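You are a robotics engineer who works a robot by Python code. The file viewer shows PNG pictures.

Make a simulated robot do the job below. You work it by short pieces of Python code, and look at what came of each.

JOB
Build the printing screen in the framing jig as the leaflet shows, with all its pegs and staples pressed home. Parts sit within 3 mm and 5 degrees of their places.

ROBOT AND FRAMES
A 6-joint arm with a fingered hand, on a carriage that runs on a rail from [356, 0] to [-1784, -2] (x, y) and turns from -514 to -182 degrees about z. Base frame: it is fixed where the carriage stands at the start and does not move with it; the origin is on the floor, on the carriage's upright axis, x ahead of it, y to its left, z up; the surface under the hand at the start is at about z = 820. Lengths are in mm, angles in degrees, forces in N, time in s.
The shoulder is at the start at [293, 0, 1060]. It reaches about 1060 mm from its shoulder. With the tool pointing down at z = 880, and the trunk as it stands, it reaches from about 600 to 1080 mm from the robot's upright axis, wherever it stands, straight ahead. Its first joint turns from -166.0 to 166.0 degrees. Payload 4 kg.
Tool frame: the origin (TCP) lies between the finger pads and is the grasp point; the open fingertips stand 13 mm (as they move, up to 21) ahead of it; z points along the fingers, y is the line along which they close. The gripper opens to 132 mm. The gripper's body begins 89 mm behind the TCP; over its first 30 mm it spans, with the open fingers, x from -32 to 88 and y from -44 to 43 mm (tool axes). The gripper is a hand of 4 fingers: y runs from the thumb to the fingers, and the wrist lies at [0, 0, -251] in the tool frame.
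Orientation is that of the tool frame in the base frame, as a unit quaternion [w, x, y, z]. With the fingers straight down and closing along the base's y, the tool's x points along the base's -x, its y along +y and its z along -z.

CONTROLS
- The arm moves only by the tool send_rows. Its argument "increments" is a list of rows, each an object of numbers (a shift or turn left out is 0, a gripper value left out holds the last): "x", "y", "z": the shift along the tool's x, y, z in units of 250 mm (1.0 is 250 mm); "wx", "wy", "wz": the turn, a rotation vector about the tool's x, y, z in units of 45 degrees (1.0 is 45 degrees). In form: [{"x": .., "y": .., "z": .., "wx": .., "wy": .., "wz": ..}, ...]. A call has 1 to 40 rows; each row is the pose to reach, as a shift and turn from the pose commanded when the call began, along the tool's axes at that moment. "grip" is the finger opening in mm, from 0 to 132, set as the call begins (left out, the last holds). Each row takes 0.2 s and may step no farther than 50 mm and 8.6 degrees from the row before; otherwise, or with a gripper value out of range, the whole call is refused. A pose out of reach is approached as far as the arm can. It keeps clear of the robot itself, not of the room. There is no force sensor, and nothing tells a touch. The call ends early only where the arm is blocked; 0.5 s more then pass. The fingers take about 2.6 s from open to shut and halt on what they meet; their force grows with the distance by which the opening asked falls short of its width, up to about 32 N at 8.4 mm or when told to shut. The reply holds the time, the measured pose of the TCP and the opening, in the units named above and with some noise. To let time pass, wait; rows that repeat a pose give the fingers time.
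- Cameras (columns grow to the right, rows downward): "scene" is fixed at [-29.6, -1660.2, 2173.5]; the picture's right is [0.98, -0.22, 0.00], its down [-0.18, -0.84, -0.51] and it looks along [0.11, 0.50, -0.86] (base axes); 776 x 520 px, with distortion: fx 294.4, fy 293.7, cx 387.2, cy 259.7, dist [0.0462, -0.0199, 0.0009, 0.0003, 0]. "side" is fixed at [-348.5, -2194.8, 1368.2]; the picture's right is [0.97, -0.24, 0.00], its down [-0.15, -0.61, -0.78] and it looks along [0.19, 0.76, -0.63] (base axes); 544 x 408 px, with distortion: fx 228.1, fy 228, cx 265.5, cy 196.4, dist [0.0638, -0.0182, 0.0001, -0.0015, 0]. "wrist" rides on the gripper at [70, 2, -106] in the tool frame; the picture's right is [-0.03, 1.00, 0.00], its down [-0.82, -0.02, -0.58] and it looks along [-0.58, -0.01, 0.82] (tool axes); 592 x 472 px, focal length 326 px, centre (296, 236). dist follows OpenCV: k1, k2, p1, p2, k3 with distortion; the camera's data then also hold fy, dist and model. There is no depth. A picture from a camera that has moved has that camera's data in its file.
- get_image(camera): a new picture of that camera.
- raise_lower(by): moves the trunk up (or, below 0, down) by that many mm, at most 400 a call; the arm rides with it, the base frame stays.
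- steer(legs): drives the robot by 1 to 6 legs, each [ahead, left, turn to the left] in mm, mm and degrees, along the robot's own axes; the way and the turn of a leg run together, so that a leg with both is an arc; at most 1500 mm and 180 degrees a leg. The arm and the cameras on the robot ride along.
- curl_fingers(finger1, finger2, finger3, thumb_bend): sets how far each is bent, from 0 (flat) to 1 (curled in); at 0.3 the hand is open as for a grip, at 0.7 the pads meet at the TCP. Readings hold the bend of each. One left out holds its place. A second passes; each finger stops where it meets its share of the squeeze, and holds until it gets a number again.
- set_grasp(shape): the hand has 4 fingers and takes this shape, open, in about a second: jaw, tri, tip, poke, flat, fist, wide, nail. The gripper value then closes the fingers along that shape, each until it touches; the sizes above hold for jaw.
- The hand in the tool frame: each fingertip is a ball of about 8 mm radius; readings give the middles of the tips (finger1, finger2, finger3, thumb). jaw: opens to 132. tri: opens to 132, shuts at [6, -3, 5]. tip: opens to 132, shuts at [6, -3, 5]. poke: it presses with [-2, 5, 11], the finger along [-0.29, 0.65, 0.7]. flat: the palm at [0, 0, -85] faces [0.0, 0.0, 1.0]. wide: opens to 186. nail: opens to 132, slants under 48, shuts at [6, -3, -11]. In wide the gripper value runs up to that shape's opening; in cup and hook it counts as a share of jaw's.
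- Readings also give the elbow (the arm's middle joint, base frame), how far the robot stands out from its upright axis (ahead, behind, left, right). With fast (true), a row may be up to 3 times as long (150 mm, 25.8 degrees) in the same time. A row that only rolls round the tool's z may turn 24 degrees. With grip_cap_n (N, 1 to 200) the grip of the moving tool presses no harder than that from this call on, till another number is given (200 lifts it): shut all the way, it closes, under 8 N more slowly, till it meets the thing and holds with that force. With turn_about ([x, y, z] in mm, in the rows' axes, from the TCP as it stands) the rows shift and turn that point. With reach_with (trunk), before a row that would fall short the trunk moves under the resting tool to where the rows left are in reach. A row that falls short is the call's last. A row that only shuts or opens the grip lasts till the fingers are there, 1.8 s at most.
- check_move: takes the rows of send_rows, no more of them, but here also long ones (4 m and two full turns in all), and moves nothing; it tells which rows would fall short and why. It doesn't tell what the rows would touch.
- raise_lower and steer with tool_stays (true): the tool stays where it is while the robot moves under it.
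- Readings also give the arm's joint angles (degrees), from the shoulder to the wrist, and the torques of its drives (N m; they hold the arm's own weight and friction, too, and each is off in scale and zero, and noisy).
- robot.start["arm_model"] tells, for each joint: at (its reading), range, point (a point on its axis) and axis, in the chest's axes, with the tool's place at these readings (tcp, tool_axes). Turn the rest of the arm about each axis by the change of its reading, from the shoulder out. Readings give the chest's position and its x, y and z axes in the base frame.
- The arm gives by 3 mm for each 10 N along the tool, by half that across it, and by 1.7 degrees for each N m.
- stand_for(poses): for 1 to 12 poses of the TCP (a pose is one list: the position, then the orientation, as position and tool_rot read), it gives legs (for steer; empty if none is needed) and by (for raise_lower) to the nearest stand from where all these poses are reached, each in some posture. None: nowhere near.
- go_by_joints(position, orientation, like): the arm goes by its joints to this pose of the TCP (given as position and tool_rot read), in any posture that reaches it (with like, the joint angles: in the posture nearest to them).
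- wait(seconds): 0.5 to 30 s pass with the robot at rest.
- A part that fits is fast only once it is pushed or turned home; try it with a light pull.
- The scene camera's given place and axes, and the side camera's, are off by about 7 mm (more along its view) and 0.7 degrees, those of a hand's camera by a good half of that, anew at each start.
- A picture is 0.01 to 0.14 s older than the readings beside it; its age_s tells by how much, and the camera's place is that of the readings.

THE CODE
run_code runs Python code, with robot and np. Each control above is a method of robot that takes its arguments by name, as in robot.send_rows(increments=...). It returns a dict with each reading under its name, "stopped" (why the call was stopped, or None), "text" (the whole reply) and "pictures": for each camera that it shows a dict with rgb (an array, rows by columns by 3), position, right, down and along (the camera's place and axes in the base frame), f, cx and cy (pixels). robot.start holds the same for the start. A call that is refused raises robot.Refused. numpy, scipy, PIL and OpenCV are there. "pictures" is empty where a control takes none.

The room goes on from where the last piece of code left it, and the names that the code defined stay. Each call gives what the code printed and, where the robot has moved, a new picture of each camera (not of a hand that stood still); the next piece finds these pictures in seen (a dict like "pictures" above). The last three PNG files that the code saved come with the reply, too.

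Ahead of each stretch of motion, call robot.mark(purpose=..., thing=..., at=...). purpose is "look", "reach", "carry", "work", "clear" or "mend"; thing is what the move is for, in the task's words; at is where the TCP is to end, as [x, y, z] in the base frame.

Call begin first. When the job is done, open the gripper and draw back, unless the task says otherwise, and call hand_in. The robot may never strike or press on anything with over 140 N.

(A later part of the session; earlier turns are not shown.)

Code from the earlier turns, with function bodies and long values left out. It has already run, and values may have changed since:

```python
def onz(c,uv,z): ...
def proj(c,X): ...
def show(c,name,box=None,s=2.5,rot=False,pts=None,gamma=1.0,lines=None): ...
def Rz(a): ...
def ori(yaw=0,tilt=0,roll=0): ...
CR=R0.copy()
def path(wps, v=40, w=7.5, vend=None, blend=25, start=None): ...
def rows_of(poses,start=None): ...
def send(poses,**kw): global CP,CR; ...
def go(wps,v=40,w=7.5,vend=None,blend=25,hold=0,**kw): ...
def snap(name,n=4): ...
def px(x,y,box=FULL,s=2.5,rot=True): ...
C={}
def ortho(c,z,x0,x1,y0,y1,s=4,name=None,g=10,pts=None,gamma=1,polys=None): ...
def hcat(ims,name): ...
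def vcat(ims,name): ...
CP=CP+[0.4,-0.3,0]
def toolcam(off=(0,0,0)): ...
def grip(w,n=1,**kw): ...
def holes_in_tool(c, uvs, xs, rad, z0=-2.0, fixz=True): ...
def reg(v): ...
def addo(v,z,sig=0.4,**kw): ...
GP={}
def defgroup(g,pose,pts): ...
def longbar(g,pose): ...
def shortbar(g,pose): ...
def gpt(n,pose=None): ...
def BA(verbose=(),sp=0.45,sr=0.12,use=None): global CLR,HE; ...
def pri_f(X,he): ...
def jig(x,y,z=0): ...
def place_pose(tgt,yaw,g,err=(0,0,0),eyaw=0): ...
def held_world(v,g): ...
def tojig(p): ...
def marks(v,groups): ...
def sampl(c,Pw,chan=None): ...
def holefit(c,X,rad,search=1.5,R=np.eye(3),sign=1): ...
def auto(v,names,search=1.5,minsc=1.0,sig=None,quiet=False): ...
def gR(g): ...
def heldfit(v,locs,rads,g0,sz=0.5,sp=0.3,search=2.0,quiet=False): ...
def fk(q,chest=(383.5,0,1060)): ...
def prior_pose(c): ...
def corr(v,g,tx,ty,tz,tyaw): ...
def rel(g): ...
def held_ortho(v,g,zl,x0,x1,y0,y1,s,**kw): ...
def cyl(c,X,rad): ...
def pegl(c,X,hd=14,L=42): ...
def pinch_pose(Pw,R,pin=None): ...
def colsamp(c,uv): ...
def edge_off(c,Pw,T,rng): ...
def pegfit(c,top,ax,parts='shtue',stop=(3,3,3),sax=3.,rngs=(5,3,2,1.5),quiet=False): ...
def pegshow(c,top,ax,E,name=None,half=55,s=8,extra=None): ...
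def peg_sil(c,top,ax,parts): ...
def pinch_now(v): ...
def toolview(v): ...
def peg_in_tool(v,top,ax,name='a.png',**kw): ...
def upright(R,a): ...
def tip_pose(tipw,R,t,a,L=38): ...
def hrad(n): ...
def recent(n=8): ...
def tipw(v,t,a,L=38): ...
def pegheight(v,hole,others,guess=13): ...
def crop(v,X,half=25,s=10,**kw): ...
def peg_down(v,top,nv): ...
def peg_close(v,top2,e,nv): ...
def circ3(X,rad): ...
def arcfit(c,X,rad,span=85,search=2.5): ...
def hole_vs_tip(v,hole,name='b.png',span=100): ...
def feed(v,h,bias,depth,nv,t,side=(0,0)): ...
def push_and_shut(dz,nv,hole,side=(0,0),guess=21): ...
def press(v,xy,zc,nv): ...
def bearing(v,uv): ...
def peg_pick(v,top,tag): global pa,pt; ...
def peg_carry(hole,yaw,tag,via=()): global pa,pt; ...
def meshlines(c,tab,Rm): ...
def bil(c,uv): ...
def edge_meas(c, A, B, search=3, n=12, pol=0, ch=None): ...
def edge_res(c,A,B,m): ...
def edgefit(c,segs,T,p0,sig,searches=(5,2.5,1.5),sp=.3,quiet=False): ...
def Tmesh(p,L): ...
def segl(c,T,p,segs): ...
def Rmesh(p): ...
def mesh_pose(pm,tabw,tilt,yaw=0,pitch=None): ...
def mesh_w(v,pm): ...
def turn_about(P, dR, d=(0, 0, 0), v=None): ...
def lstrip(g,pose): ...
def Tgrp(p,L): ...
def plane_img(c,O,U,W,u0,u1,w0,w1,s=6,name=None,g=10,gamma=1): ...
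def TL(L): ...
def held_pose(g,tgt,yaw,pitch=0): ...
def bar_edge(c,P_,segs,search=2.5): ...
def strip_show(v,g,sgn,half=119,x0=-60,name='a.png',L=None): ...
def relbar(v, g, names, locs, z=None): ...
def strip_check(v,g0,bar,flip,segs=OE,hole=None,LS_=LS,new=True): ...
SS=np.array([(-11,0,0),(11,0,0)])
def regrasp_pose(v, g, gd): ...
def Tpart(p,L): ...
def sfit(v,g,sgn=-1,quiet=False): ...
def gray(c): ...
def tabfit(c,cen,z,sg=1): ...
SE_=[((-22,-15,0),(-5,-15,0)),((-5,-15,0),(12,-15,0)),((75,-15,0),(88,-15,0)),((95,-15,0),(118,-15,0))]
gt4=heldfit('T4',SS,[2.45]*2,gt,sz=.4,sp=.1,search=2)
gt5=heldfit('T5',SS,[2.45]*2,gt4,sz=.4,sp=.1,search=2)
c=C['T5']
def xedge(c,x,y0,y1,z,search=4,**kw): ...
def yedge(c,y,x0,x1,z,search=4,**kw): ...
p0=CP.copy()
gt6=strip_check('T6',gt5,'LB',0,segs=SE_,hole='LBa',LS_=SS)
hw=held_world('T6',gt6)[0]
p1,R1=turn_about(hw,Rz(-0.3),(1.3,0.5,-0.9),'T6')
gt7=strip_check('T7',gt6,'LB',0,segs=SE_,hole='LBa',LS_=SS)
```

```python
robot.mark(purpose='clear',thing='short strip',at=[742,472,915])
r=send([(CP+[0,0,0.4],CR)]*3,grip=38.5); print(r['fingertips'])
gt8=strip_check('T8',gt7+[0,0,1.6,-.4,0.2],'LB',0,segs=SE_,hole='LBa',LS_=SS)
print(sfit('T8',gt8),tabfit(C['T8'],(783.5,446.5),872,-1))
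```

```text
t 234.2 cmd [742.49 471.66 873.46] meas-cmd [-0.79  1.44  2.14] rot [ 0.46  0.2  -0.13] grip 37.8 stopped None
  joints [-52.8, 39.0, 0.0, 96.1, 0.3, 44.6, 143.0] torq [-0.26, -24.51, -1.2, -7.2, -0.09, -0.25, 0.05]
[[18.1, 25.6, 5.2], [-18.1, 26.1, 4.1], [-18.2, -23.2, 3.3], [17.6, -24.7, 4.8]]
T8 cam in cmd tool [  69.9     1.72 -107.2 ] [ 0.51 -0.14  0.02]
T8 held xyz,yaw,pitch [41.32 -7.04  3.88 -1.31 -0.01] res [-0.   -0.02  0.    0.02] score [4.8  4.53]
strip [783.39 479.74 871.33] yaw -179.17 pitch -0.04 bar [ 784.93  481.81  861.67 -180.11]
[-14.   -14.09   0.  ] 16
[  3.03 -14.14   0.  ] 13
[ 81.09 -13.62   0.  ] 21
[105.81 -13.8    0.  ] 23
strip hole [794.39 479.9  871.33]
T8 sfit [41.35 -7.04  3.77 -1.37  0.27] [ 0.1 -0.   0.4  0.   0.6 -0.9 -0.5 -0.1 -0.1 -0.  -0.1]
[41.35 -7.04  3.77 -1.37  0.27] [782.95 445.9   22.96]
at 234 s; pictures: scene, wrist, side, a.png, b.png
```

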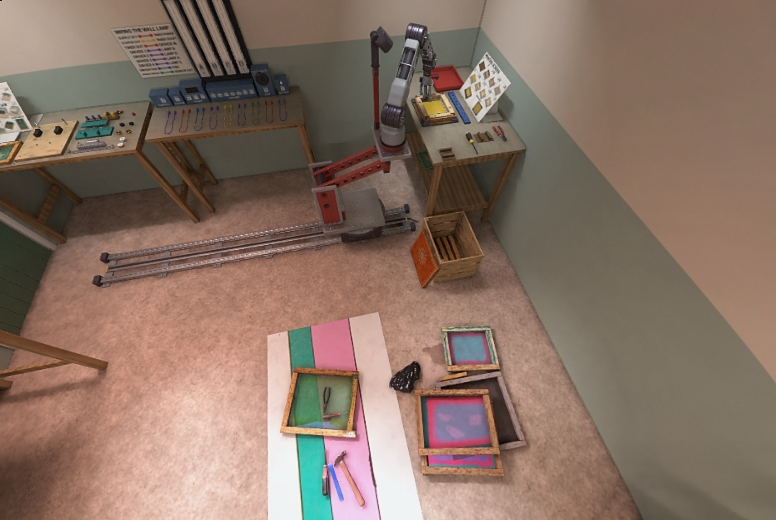

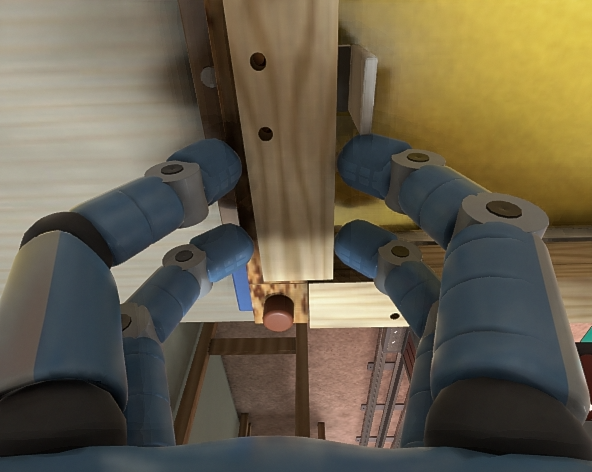

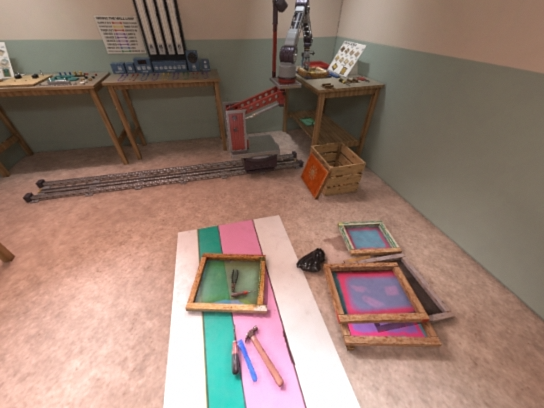

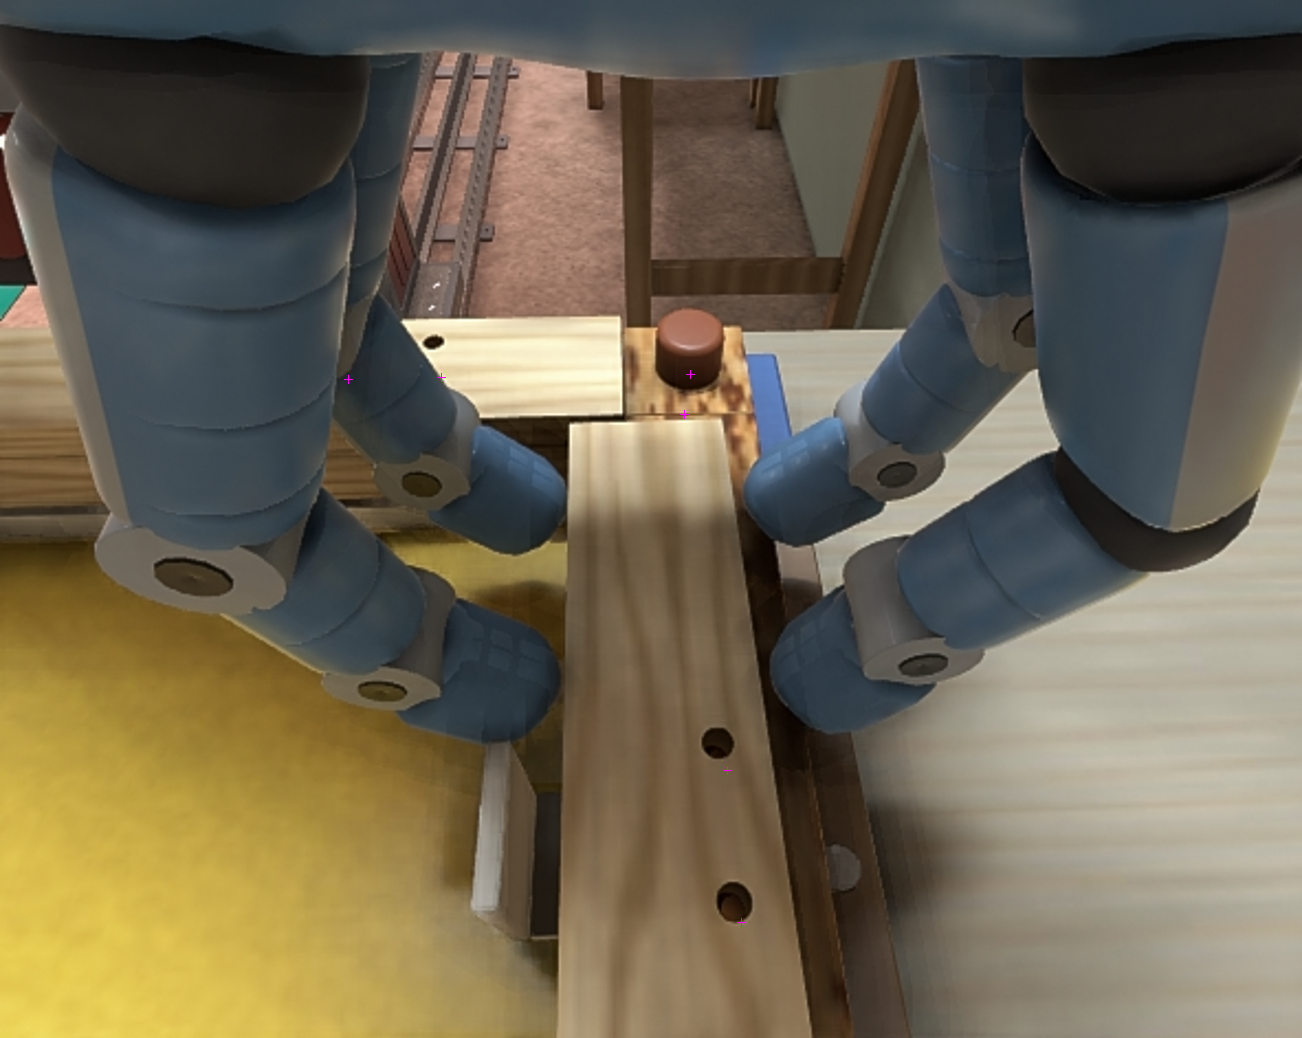

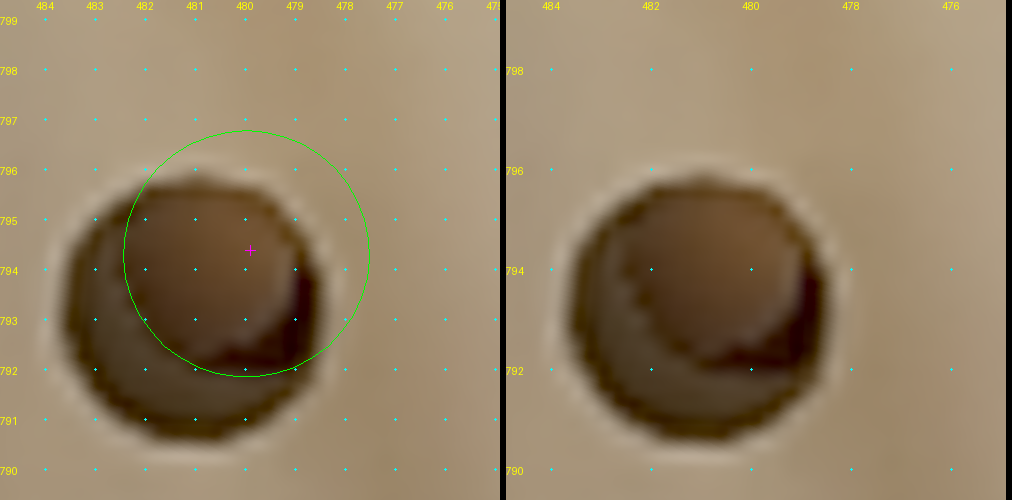

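```python
robot.mark(purpose='mend',thing='short strip',at=[742.5,473.8,874.2])
p0=CP.copy()
r=go([(p0+[0,0.3,0.8],None),(p0+[0.1,2.0,0.8],None)],v=1.2,vend=1.2,blend=0.4,hold=1)
gt9=strip_check('T9',gt8+[0,1.5,.7,.8,0],'LB',0,segs=SE_,hole='LBa',LS_=SS)
print(sfit('T9',gt9),tabfit(C['T9'],(783.5,446.5),872,-1))
```

```text
t 235.5 cmd [742.59 473.66 874.26] meas-cmd [-0.19  0.84  2.04] rot [ 0.34  0.08 -0.02] grip 39.0 stopped None
  joints [-52.9, 39.1, 0.0, 95.9, 0.2, 44.7, 143.3] torq [0.1, -25.7, -1.12, -7.38, -0.16, -0.04, 0.03]
T9 cam in cmd tool [  68.69    1.13 -107.6 ] [ 0.42 -0.11 -0.  ]
T9 held xyz,yaw,pitch [42.16 -6.12  4.05 -0.65 -0.05] res [ 0.    0.03 -0.   -0.04] score [4.63 4.37]
strip [784.13 480.53 871.75] yaw -179.83 pitch -0.06 bar [ 784.93  481.81  861.67 -180.11]
[-13.94 -14.61   0.  ] 15
[  3.09 -14.59   0.  ] 16
[ 81.2  -14.18   0.  ] 27
[105.91 -14.2    0.  ] 23
strip hole [795.13 480.56 871.77]
T9 sfit [42.2  -6.12  3.87 -0.6   0.18] [ 0.2 -0.2  0.5  0.6  0.4 -1.3 -0.4 -0.1 -0.1 -0.1 -0. ]
[42.2  -6.12  3.87 -0.6   0.18] [783.67 446.17  23.02]
at 235 s; pictures: scene, wrist, side, a.png, b.png
```

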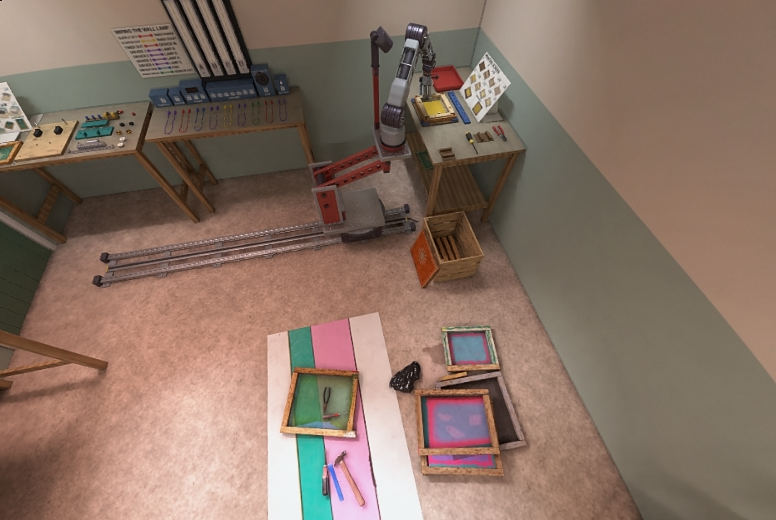

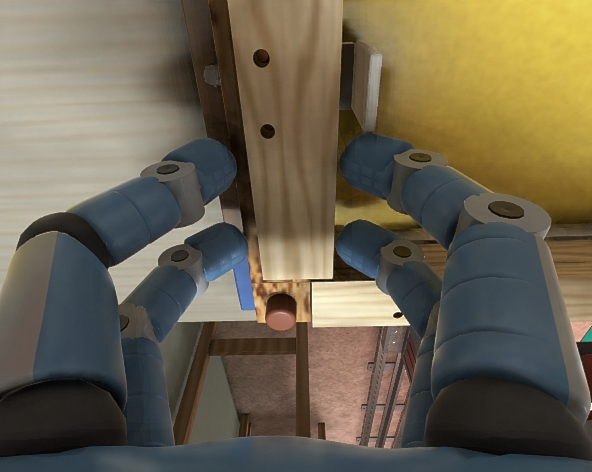

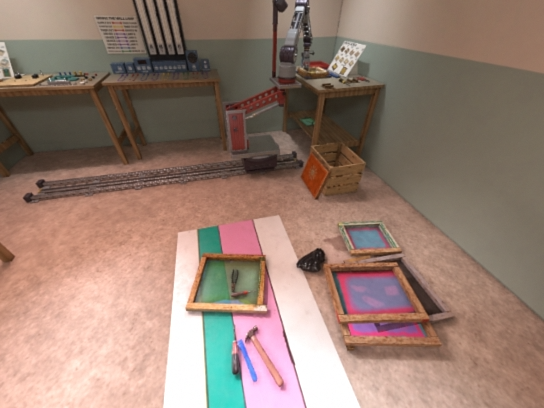

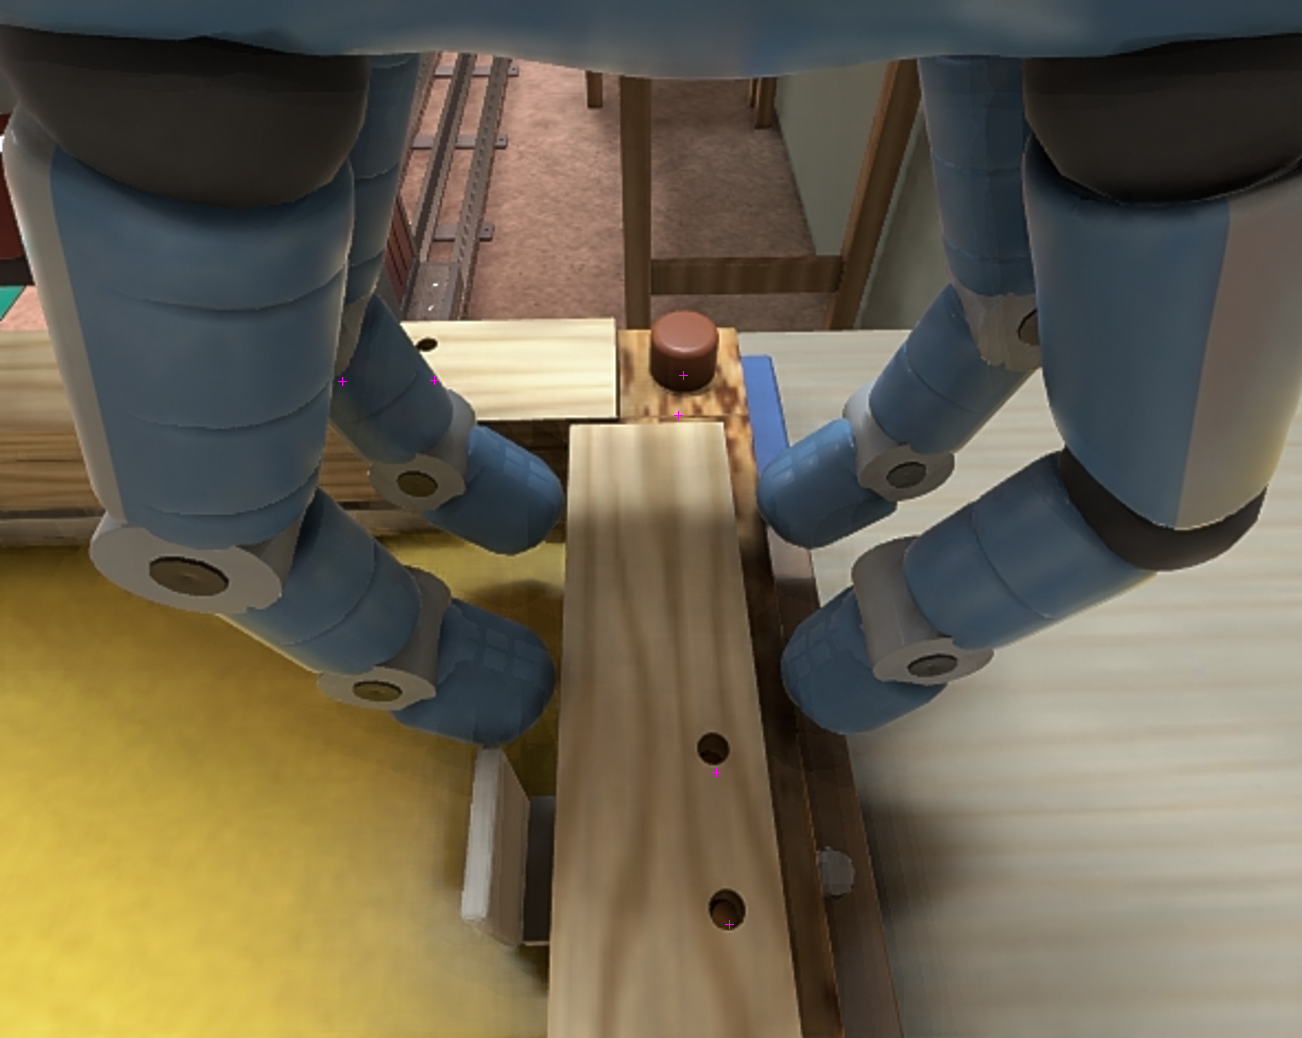

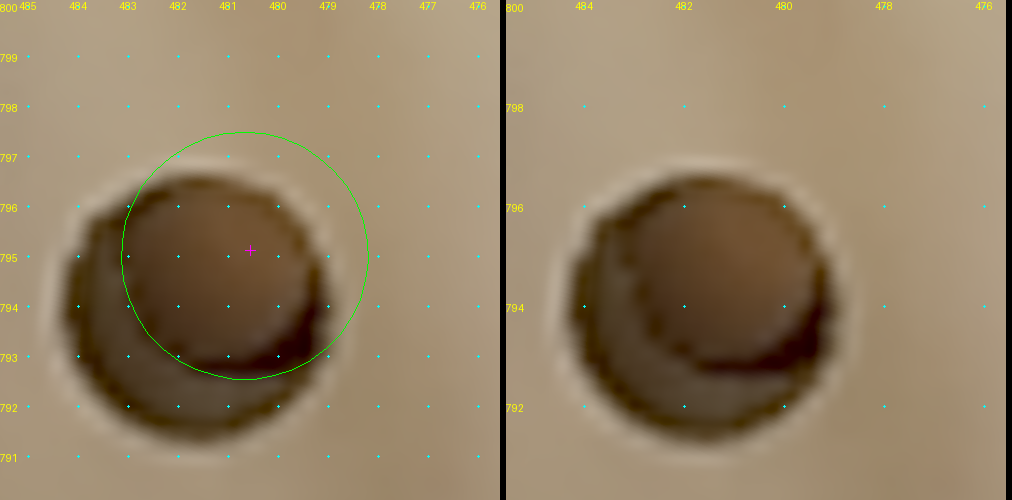

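```python
robot.mark(purpose='clear',thing='short strip',at=[742,473,915])
print(GP['rack'],[gpt('R1n'),gpt('R1f'),gpt('R6n')])
Rs=ori(-90)
ph,_=pinch_pose([980.7,165.0,872],Rs)
ps=path([(CP+[0,-0.6,6],CR),(CP+[0,-0.6,38],CR),(ph+[-6,8,34],Rs),(ph,Rs)],v=42,vend=4,blend=16)
print(robot.check_move(increments=rows_of(ps))['text'],[np.round(p[0]) for p in ps[:4]])
send(ps[:2])
robot.mark(purpose='reach',thing='staple',at=[980.7,147.7,852])
send(ps[2:]+[ps[-1]],grip=33)
snap('U1',4);reg('U1')
show(C['U1'],'a.png',s=2.2,rot=True,pts=marks('U1',['rack']))
show(C['U1'],'b.png',box=(216,0,376,220),s=6,rot=True)
```

```text
[980.8  166.01 834.75   0.05] [array([969.8 , 166.  , 834.75]), array([991.8 , 166.02, 834.75]), array([969.64, 366.  , 834.75])]
every row is in reach
fingertips at the last pose, as now bent (base frame): [[1007.0, 166.0, 871.0], [1007.0, 130.0, 870.0], [954.0, 130.0, 871.0], [953.0, 166.0, 871.0]] [array([743., 473., 891.]), array([749., 464., 912.]), array([768., 439., 912.]), array([786., 413., 912.])]
t 236.4 cmd [749.48 463.62 912.18] meas-cmd [ 0.82  3.28 -0.38] rot [ 0.34  0.09 -0.18] grip 38.6 stopped None
  joints [-51.9, 35.9, 0.0, 95.2, 0.2, 48.6, 139.7] torq [-0.32, -24.34, -1.39, -8.21, -0.25, 0.08, 0.06]
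t 239.8 cmd [980.7 147.  876.5] meas-cmd [ 0.1  0.4 -1. ] rot [ 0.16  0.32 -0.32] grip 33.1 stopped None
  joints [-13.8, 41.5, 0.0, 91.1, 0.4, 47.7, 13.9] torq [-0.01, -27.28, -1.16, -7.4, -0.18, -0.1, 0.05]
U1 cam in cmd tool [  71.     2.8 -105. ] [0.36 0.22 0.34]
at 240 s; pictures: scene, wrist, side, a.png, b.png
```

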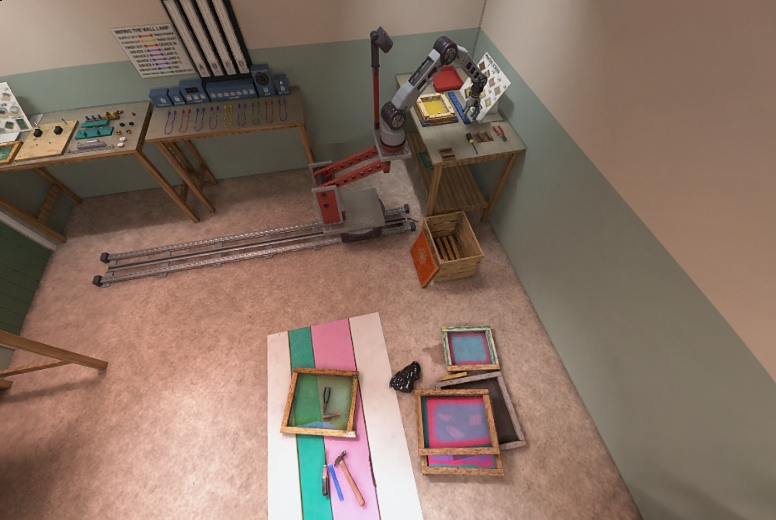

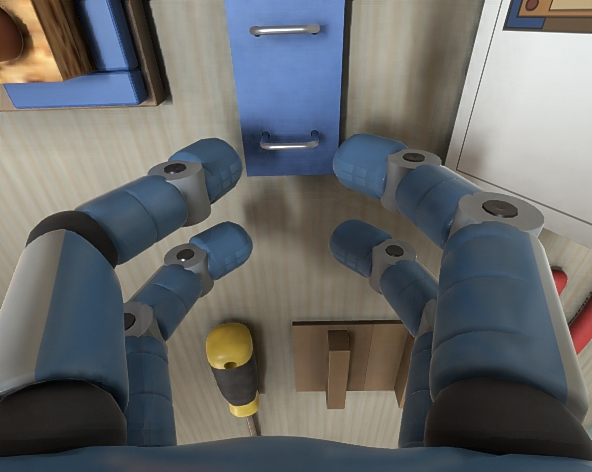

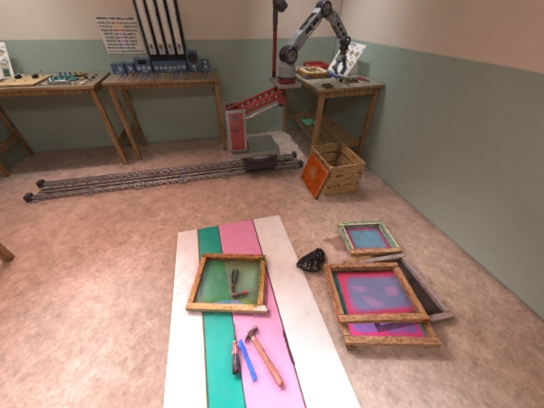

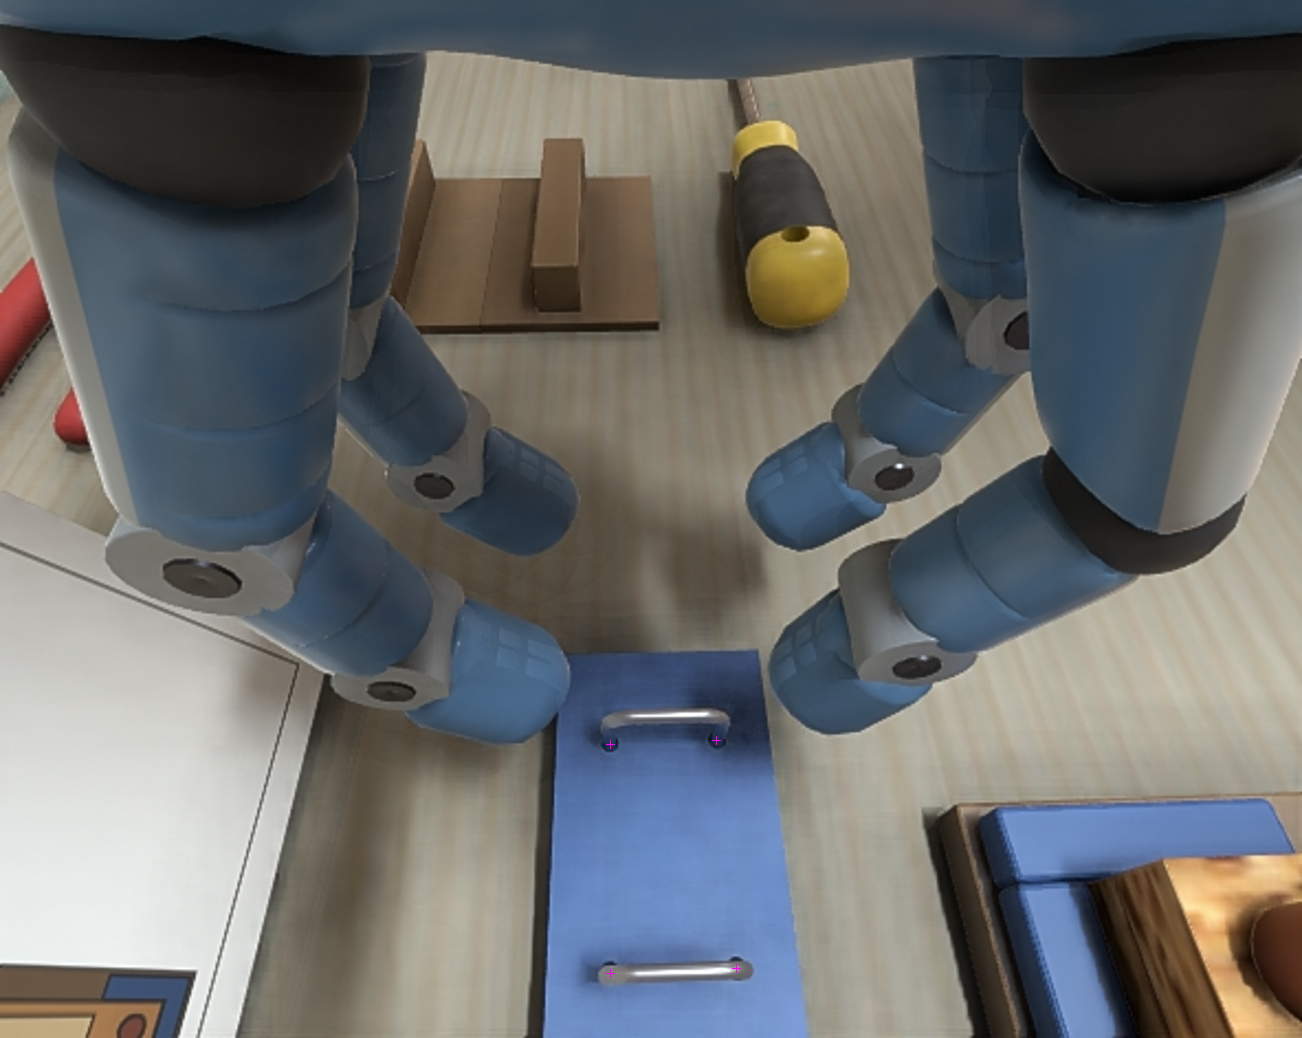

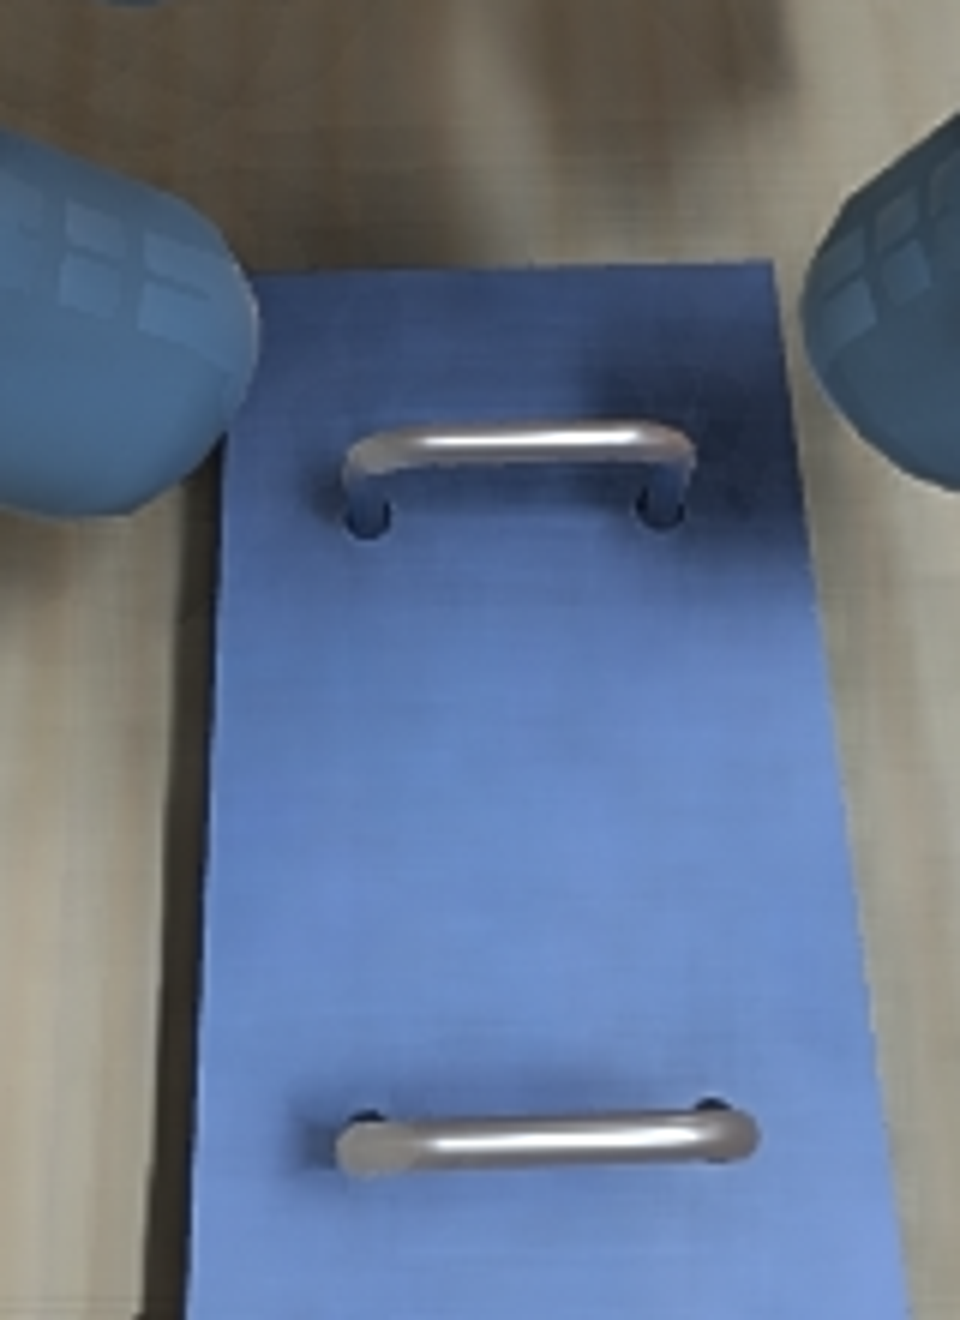

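```python
auto('U1',['R1n','R1f'],search=1.2,minsc=9)
a=ortho(C['U1'],853.5,962,1000,155,220,s=16,g=5)
b=plane_img(C['N7'],[980.8,366,0],[1,0,0],[0,0,1],-20,20,828,862,s=14,g=5)
c_=plane_img(C['Q6'],[980.8,366,0],[1,0,0],[0,0,1],-20,20,828,862,s=14,g=5)
d_=plane_img(C['S7v'],[980.8,0,0],[0,-1,0],[0,0,1],-300,-150,820,870,s=7,g=10)
vcat([a,d_],'a.png'); hcat([b,c_],'b.png')
show(C['S7v'],'c.png',box=(210,340,410,400),s=7,rot=True)
```

```text
R1n [-0.05 -0.15] 1.4
   R1f [ 0.05 -0.1 ] 1.8
at 240 s; pictures: a.png, b.png, c.png
```

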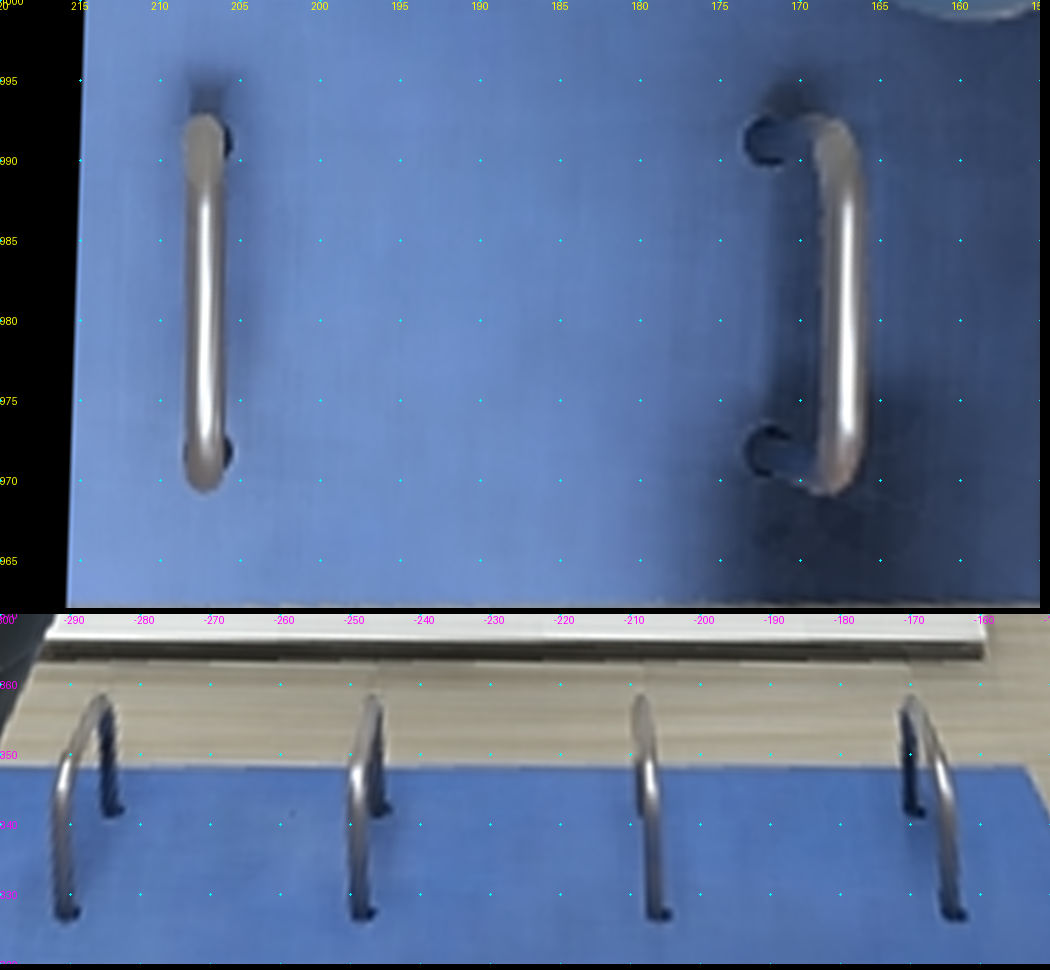

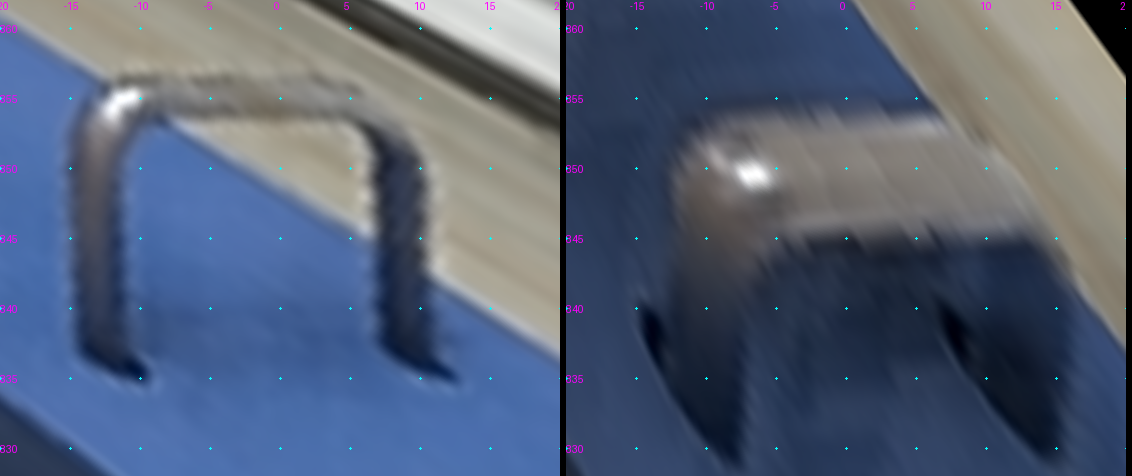

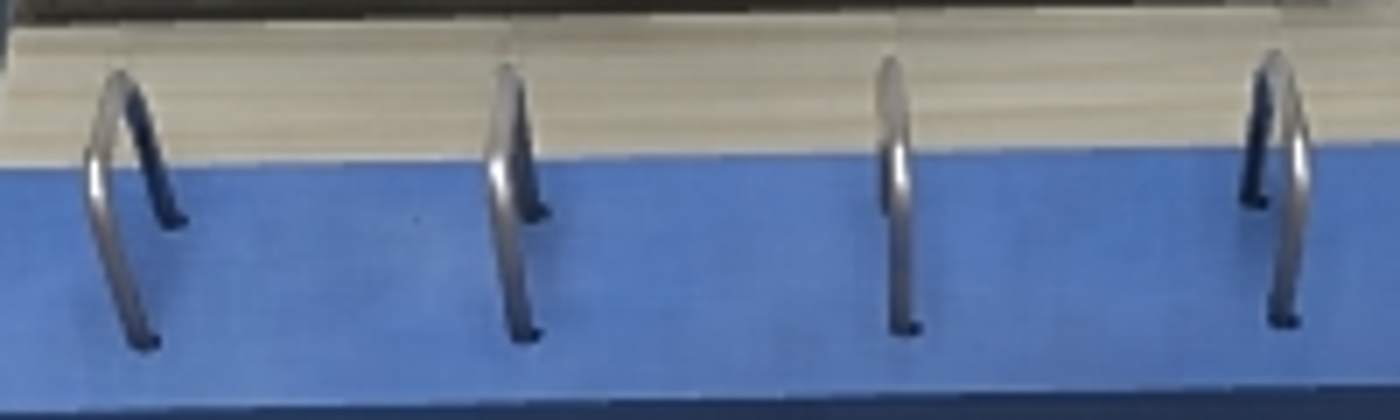

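```python
tc=toolcam()
print([onz(tc,px(*q,s=2.2),4.5) for q in [(570,676),(769,676)]])
def staple_line(lean=0,L=30,rc=3.5):
    # centre line in staple axes: x normal to plane, y along crown, z up; origin at crown centre
    t=np.linspace(0,np.pi/2,6)
    half=np.vstack([[[0,0,0]],np.c_[0*t,11-rc+rc*np.sin(t),-rc+rc*np.cos(t)],[[0,11,-(L-1.25)]]])
    return np.vstack([half[::-1]*[1,-1,1],half])
SPIN=np.array([18,0.2,4.4])
c=C['U1']; pn=c['tp']+c['tR']@SPIN; d=np.array([981.1,166.9,847.2])-pn; print(pn,d)
Rn=Rz(0.3)@CR; p1=CP+d+(CR-Rn)@SPIN
r=go([(p1+[0,0,21],Rn),(p1,Rn)],v=8,vend=2.5,blend=1.5,hold=1); print(r['fingertips'])
snap('U2',4);reg('U2')
show(C['U2'],'a.png',box=(206,60,386,240),s=6,rot=True,pts=np.vstack([marks('U2',['rack']),proj(tc,[[18,20,4.4],[18,-20,4.4],[18,12,4.4],[18,-12,4.4]])]))
print('pinch',C['U2']['tp']+C['U2']['tR']@SPIN)
ortho(C['U2'],847.2,955,1007,150,185,s=16,g=5,name='b.png')
```

```text
[array([18.36, 16.73,  4.5 ]), array([ 19.19, -16.16,   4.5 ])]
[980.55 165.82 870.8 ] [  0.55   1.08 -23.6 ]
t 240.9 cmd [981.34 148.08 852.9 ] meas-cmd [-0.24  1.32 -0.5 ] rot [ 0.16  0.32 -0.3 ] grip 33.1 stopped None
  joints [-13.9, 43.6, 0.0, 91.2, 0.4, 45.5, 13.6] torq [0.49, -27.8, -1.2, -7.91, -0.12, -0.04, 0.01]
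[[18.5, 23.6, 4.0], [-18.7, 24.1, 4.9], [-18.4, -24.2, 5.2], [17.9, -23.7, 5.2]]
U2 cam in cmd tool [  71.6     3.03 -104.8 ] [0.32 0.2  0.23]
pinch [981.33 167.53 847.44]
at 241 s; pictures: scene, wrist, side, a.png, b.png
```

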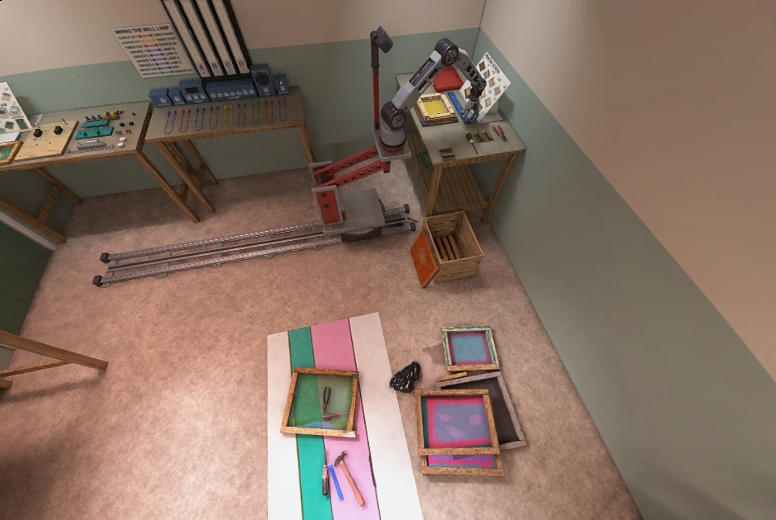

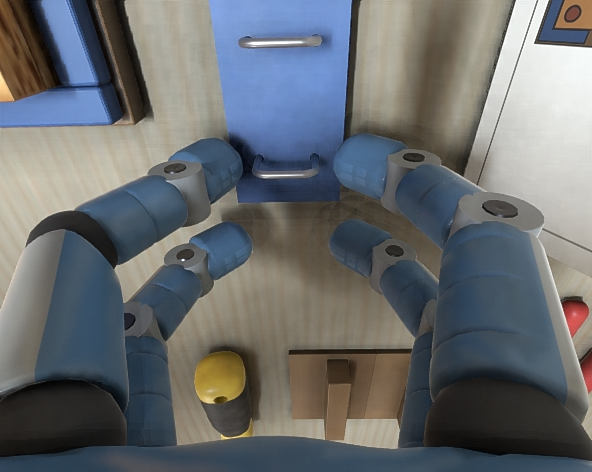

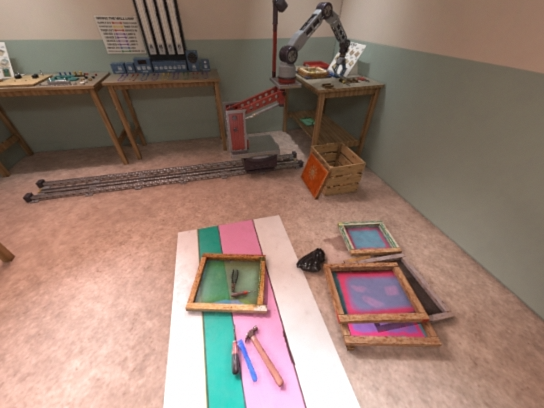

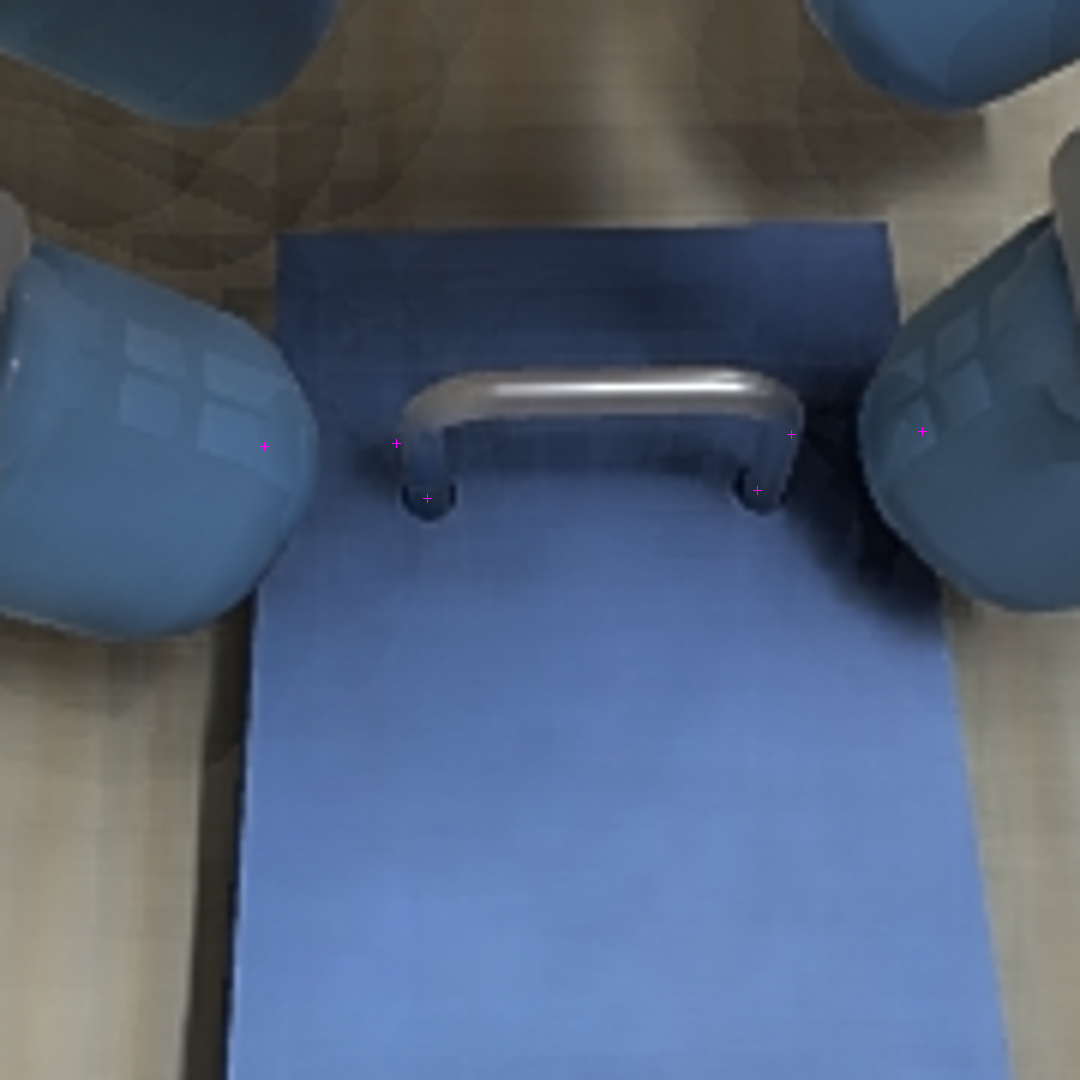

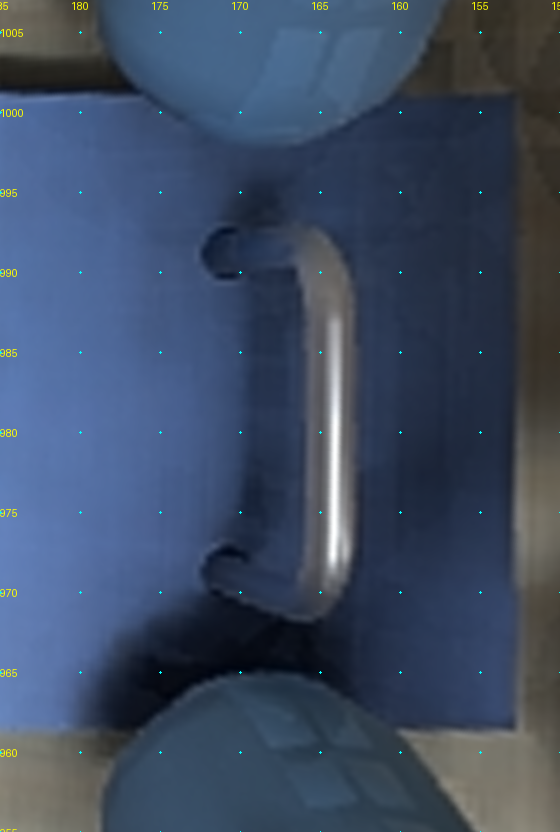

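```python
r=go([(CP+[-0.8,-1.1,0],None)],v=1.5,vend=1.5,hold=0)
grip(20,3,grip_cap_n=5); grip(20,1,grip_cap_n=24)
snap('U3',4);reg('U3')
show(C['U3'],'a.png',box=(206,60,386,240),s=6,rot=True,pts=np.vstack([marks('U3',['rack']),proj(tc,[[18,20,4.4],[18,-20,4.4]])]))
```

```text
t 241.4 cmd [980.54 146.98 852.9 ] meas-cmd [ 0.16  1.02 -1.2 ] rot [ 0.16  0.16 -0.22] grip 33.1 stopped None
  joints [-13.8, 43.4, 0.0, 91.6, 0.4, 45.3, 13.4] torq [0.21, -27.28, -1.29, -7.26, -0.08, -0.06, -0.01]
t 242.8 cmd [980.54 146.98 852.9 ] meas-cmd [ 0.16  1.02 -1.2 ] rot [ 0.16  0.16 -0.22] grip 20.6 stopped None
  joints [-13.8, 43.4, 0.0, 91.6, 0.4, 45.3, 13.4] torq [-0.02, -27.33, -1.32, -7.77, -0.13, -0.01, 0.06]
  tips [[18.5, 19.5, 5.1], [-17.4, 13.1, 3.7], [-18.2, -13.0, 3.2], [17.8, -17.8, 5.0]] [0.63, 0.68, 0.68, 0.64]
t 243.5 cmd [980.54 146.98 852.9 ] meas-cmd [ 0.16  1.02 -1.2 ] rot [ 0.16  0.16 -0.22] grip 19.6 stopped None
  joints [-13.8, 43.4, 0.0, 91.6, 0.4, 45.3, 13.4] torq [0.04, -26.7, -1.36, -7.49, -0.16, 0.03, 0.0]
  tips [[18.5, 19.5, 5.1], [-17.8, 14.3, 3.9], [-17.7, -13.6, 4.6], [17.8, -17.8, 5.0]] [0.63, 0.67, 0.67, 0.64]
U3 cam in cmd tool [  70.91    1.33 -106.9 ] [0.33 0.2  0.24]
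at 243 s; pictures: scene, wrist, side, a.png
```

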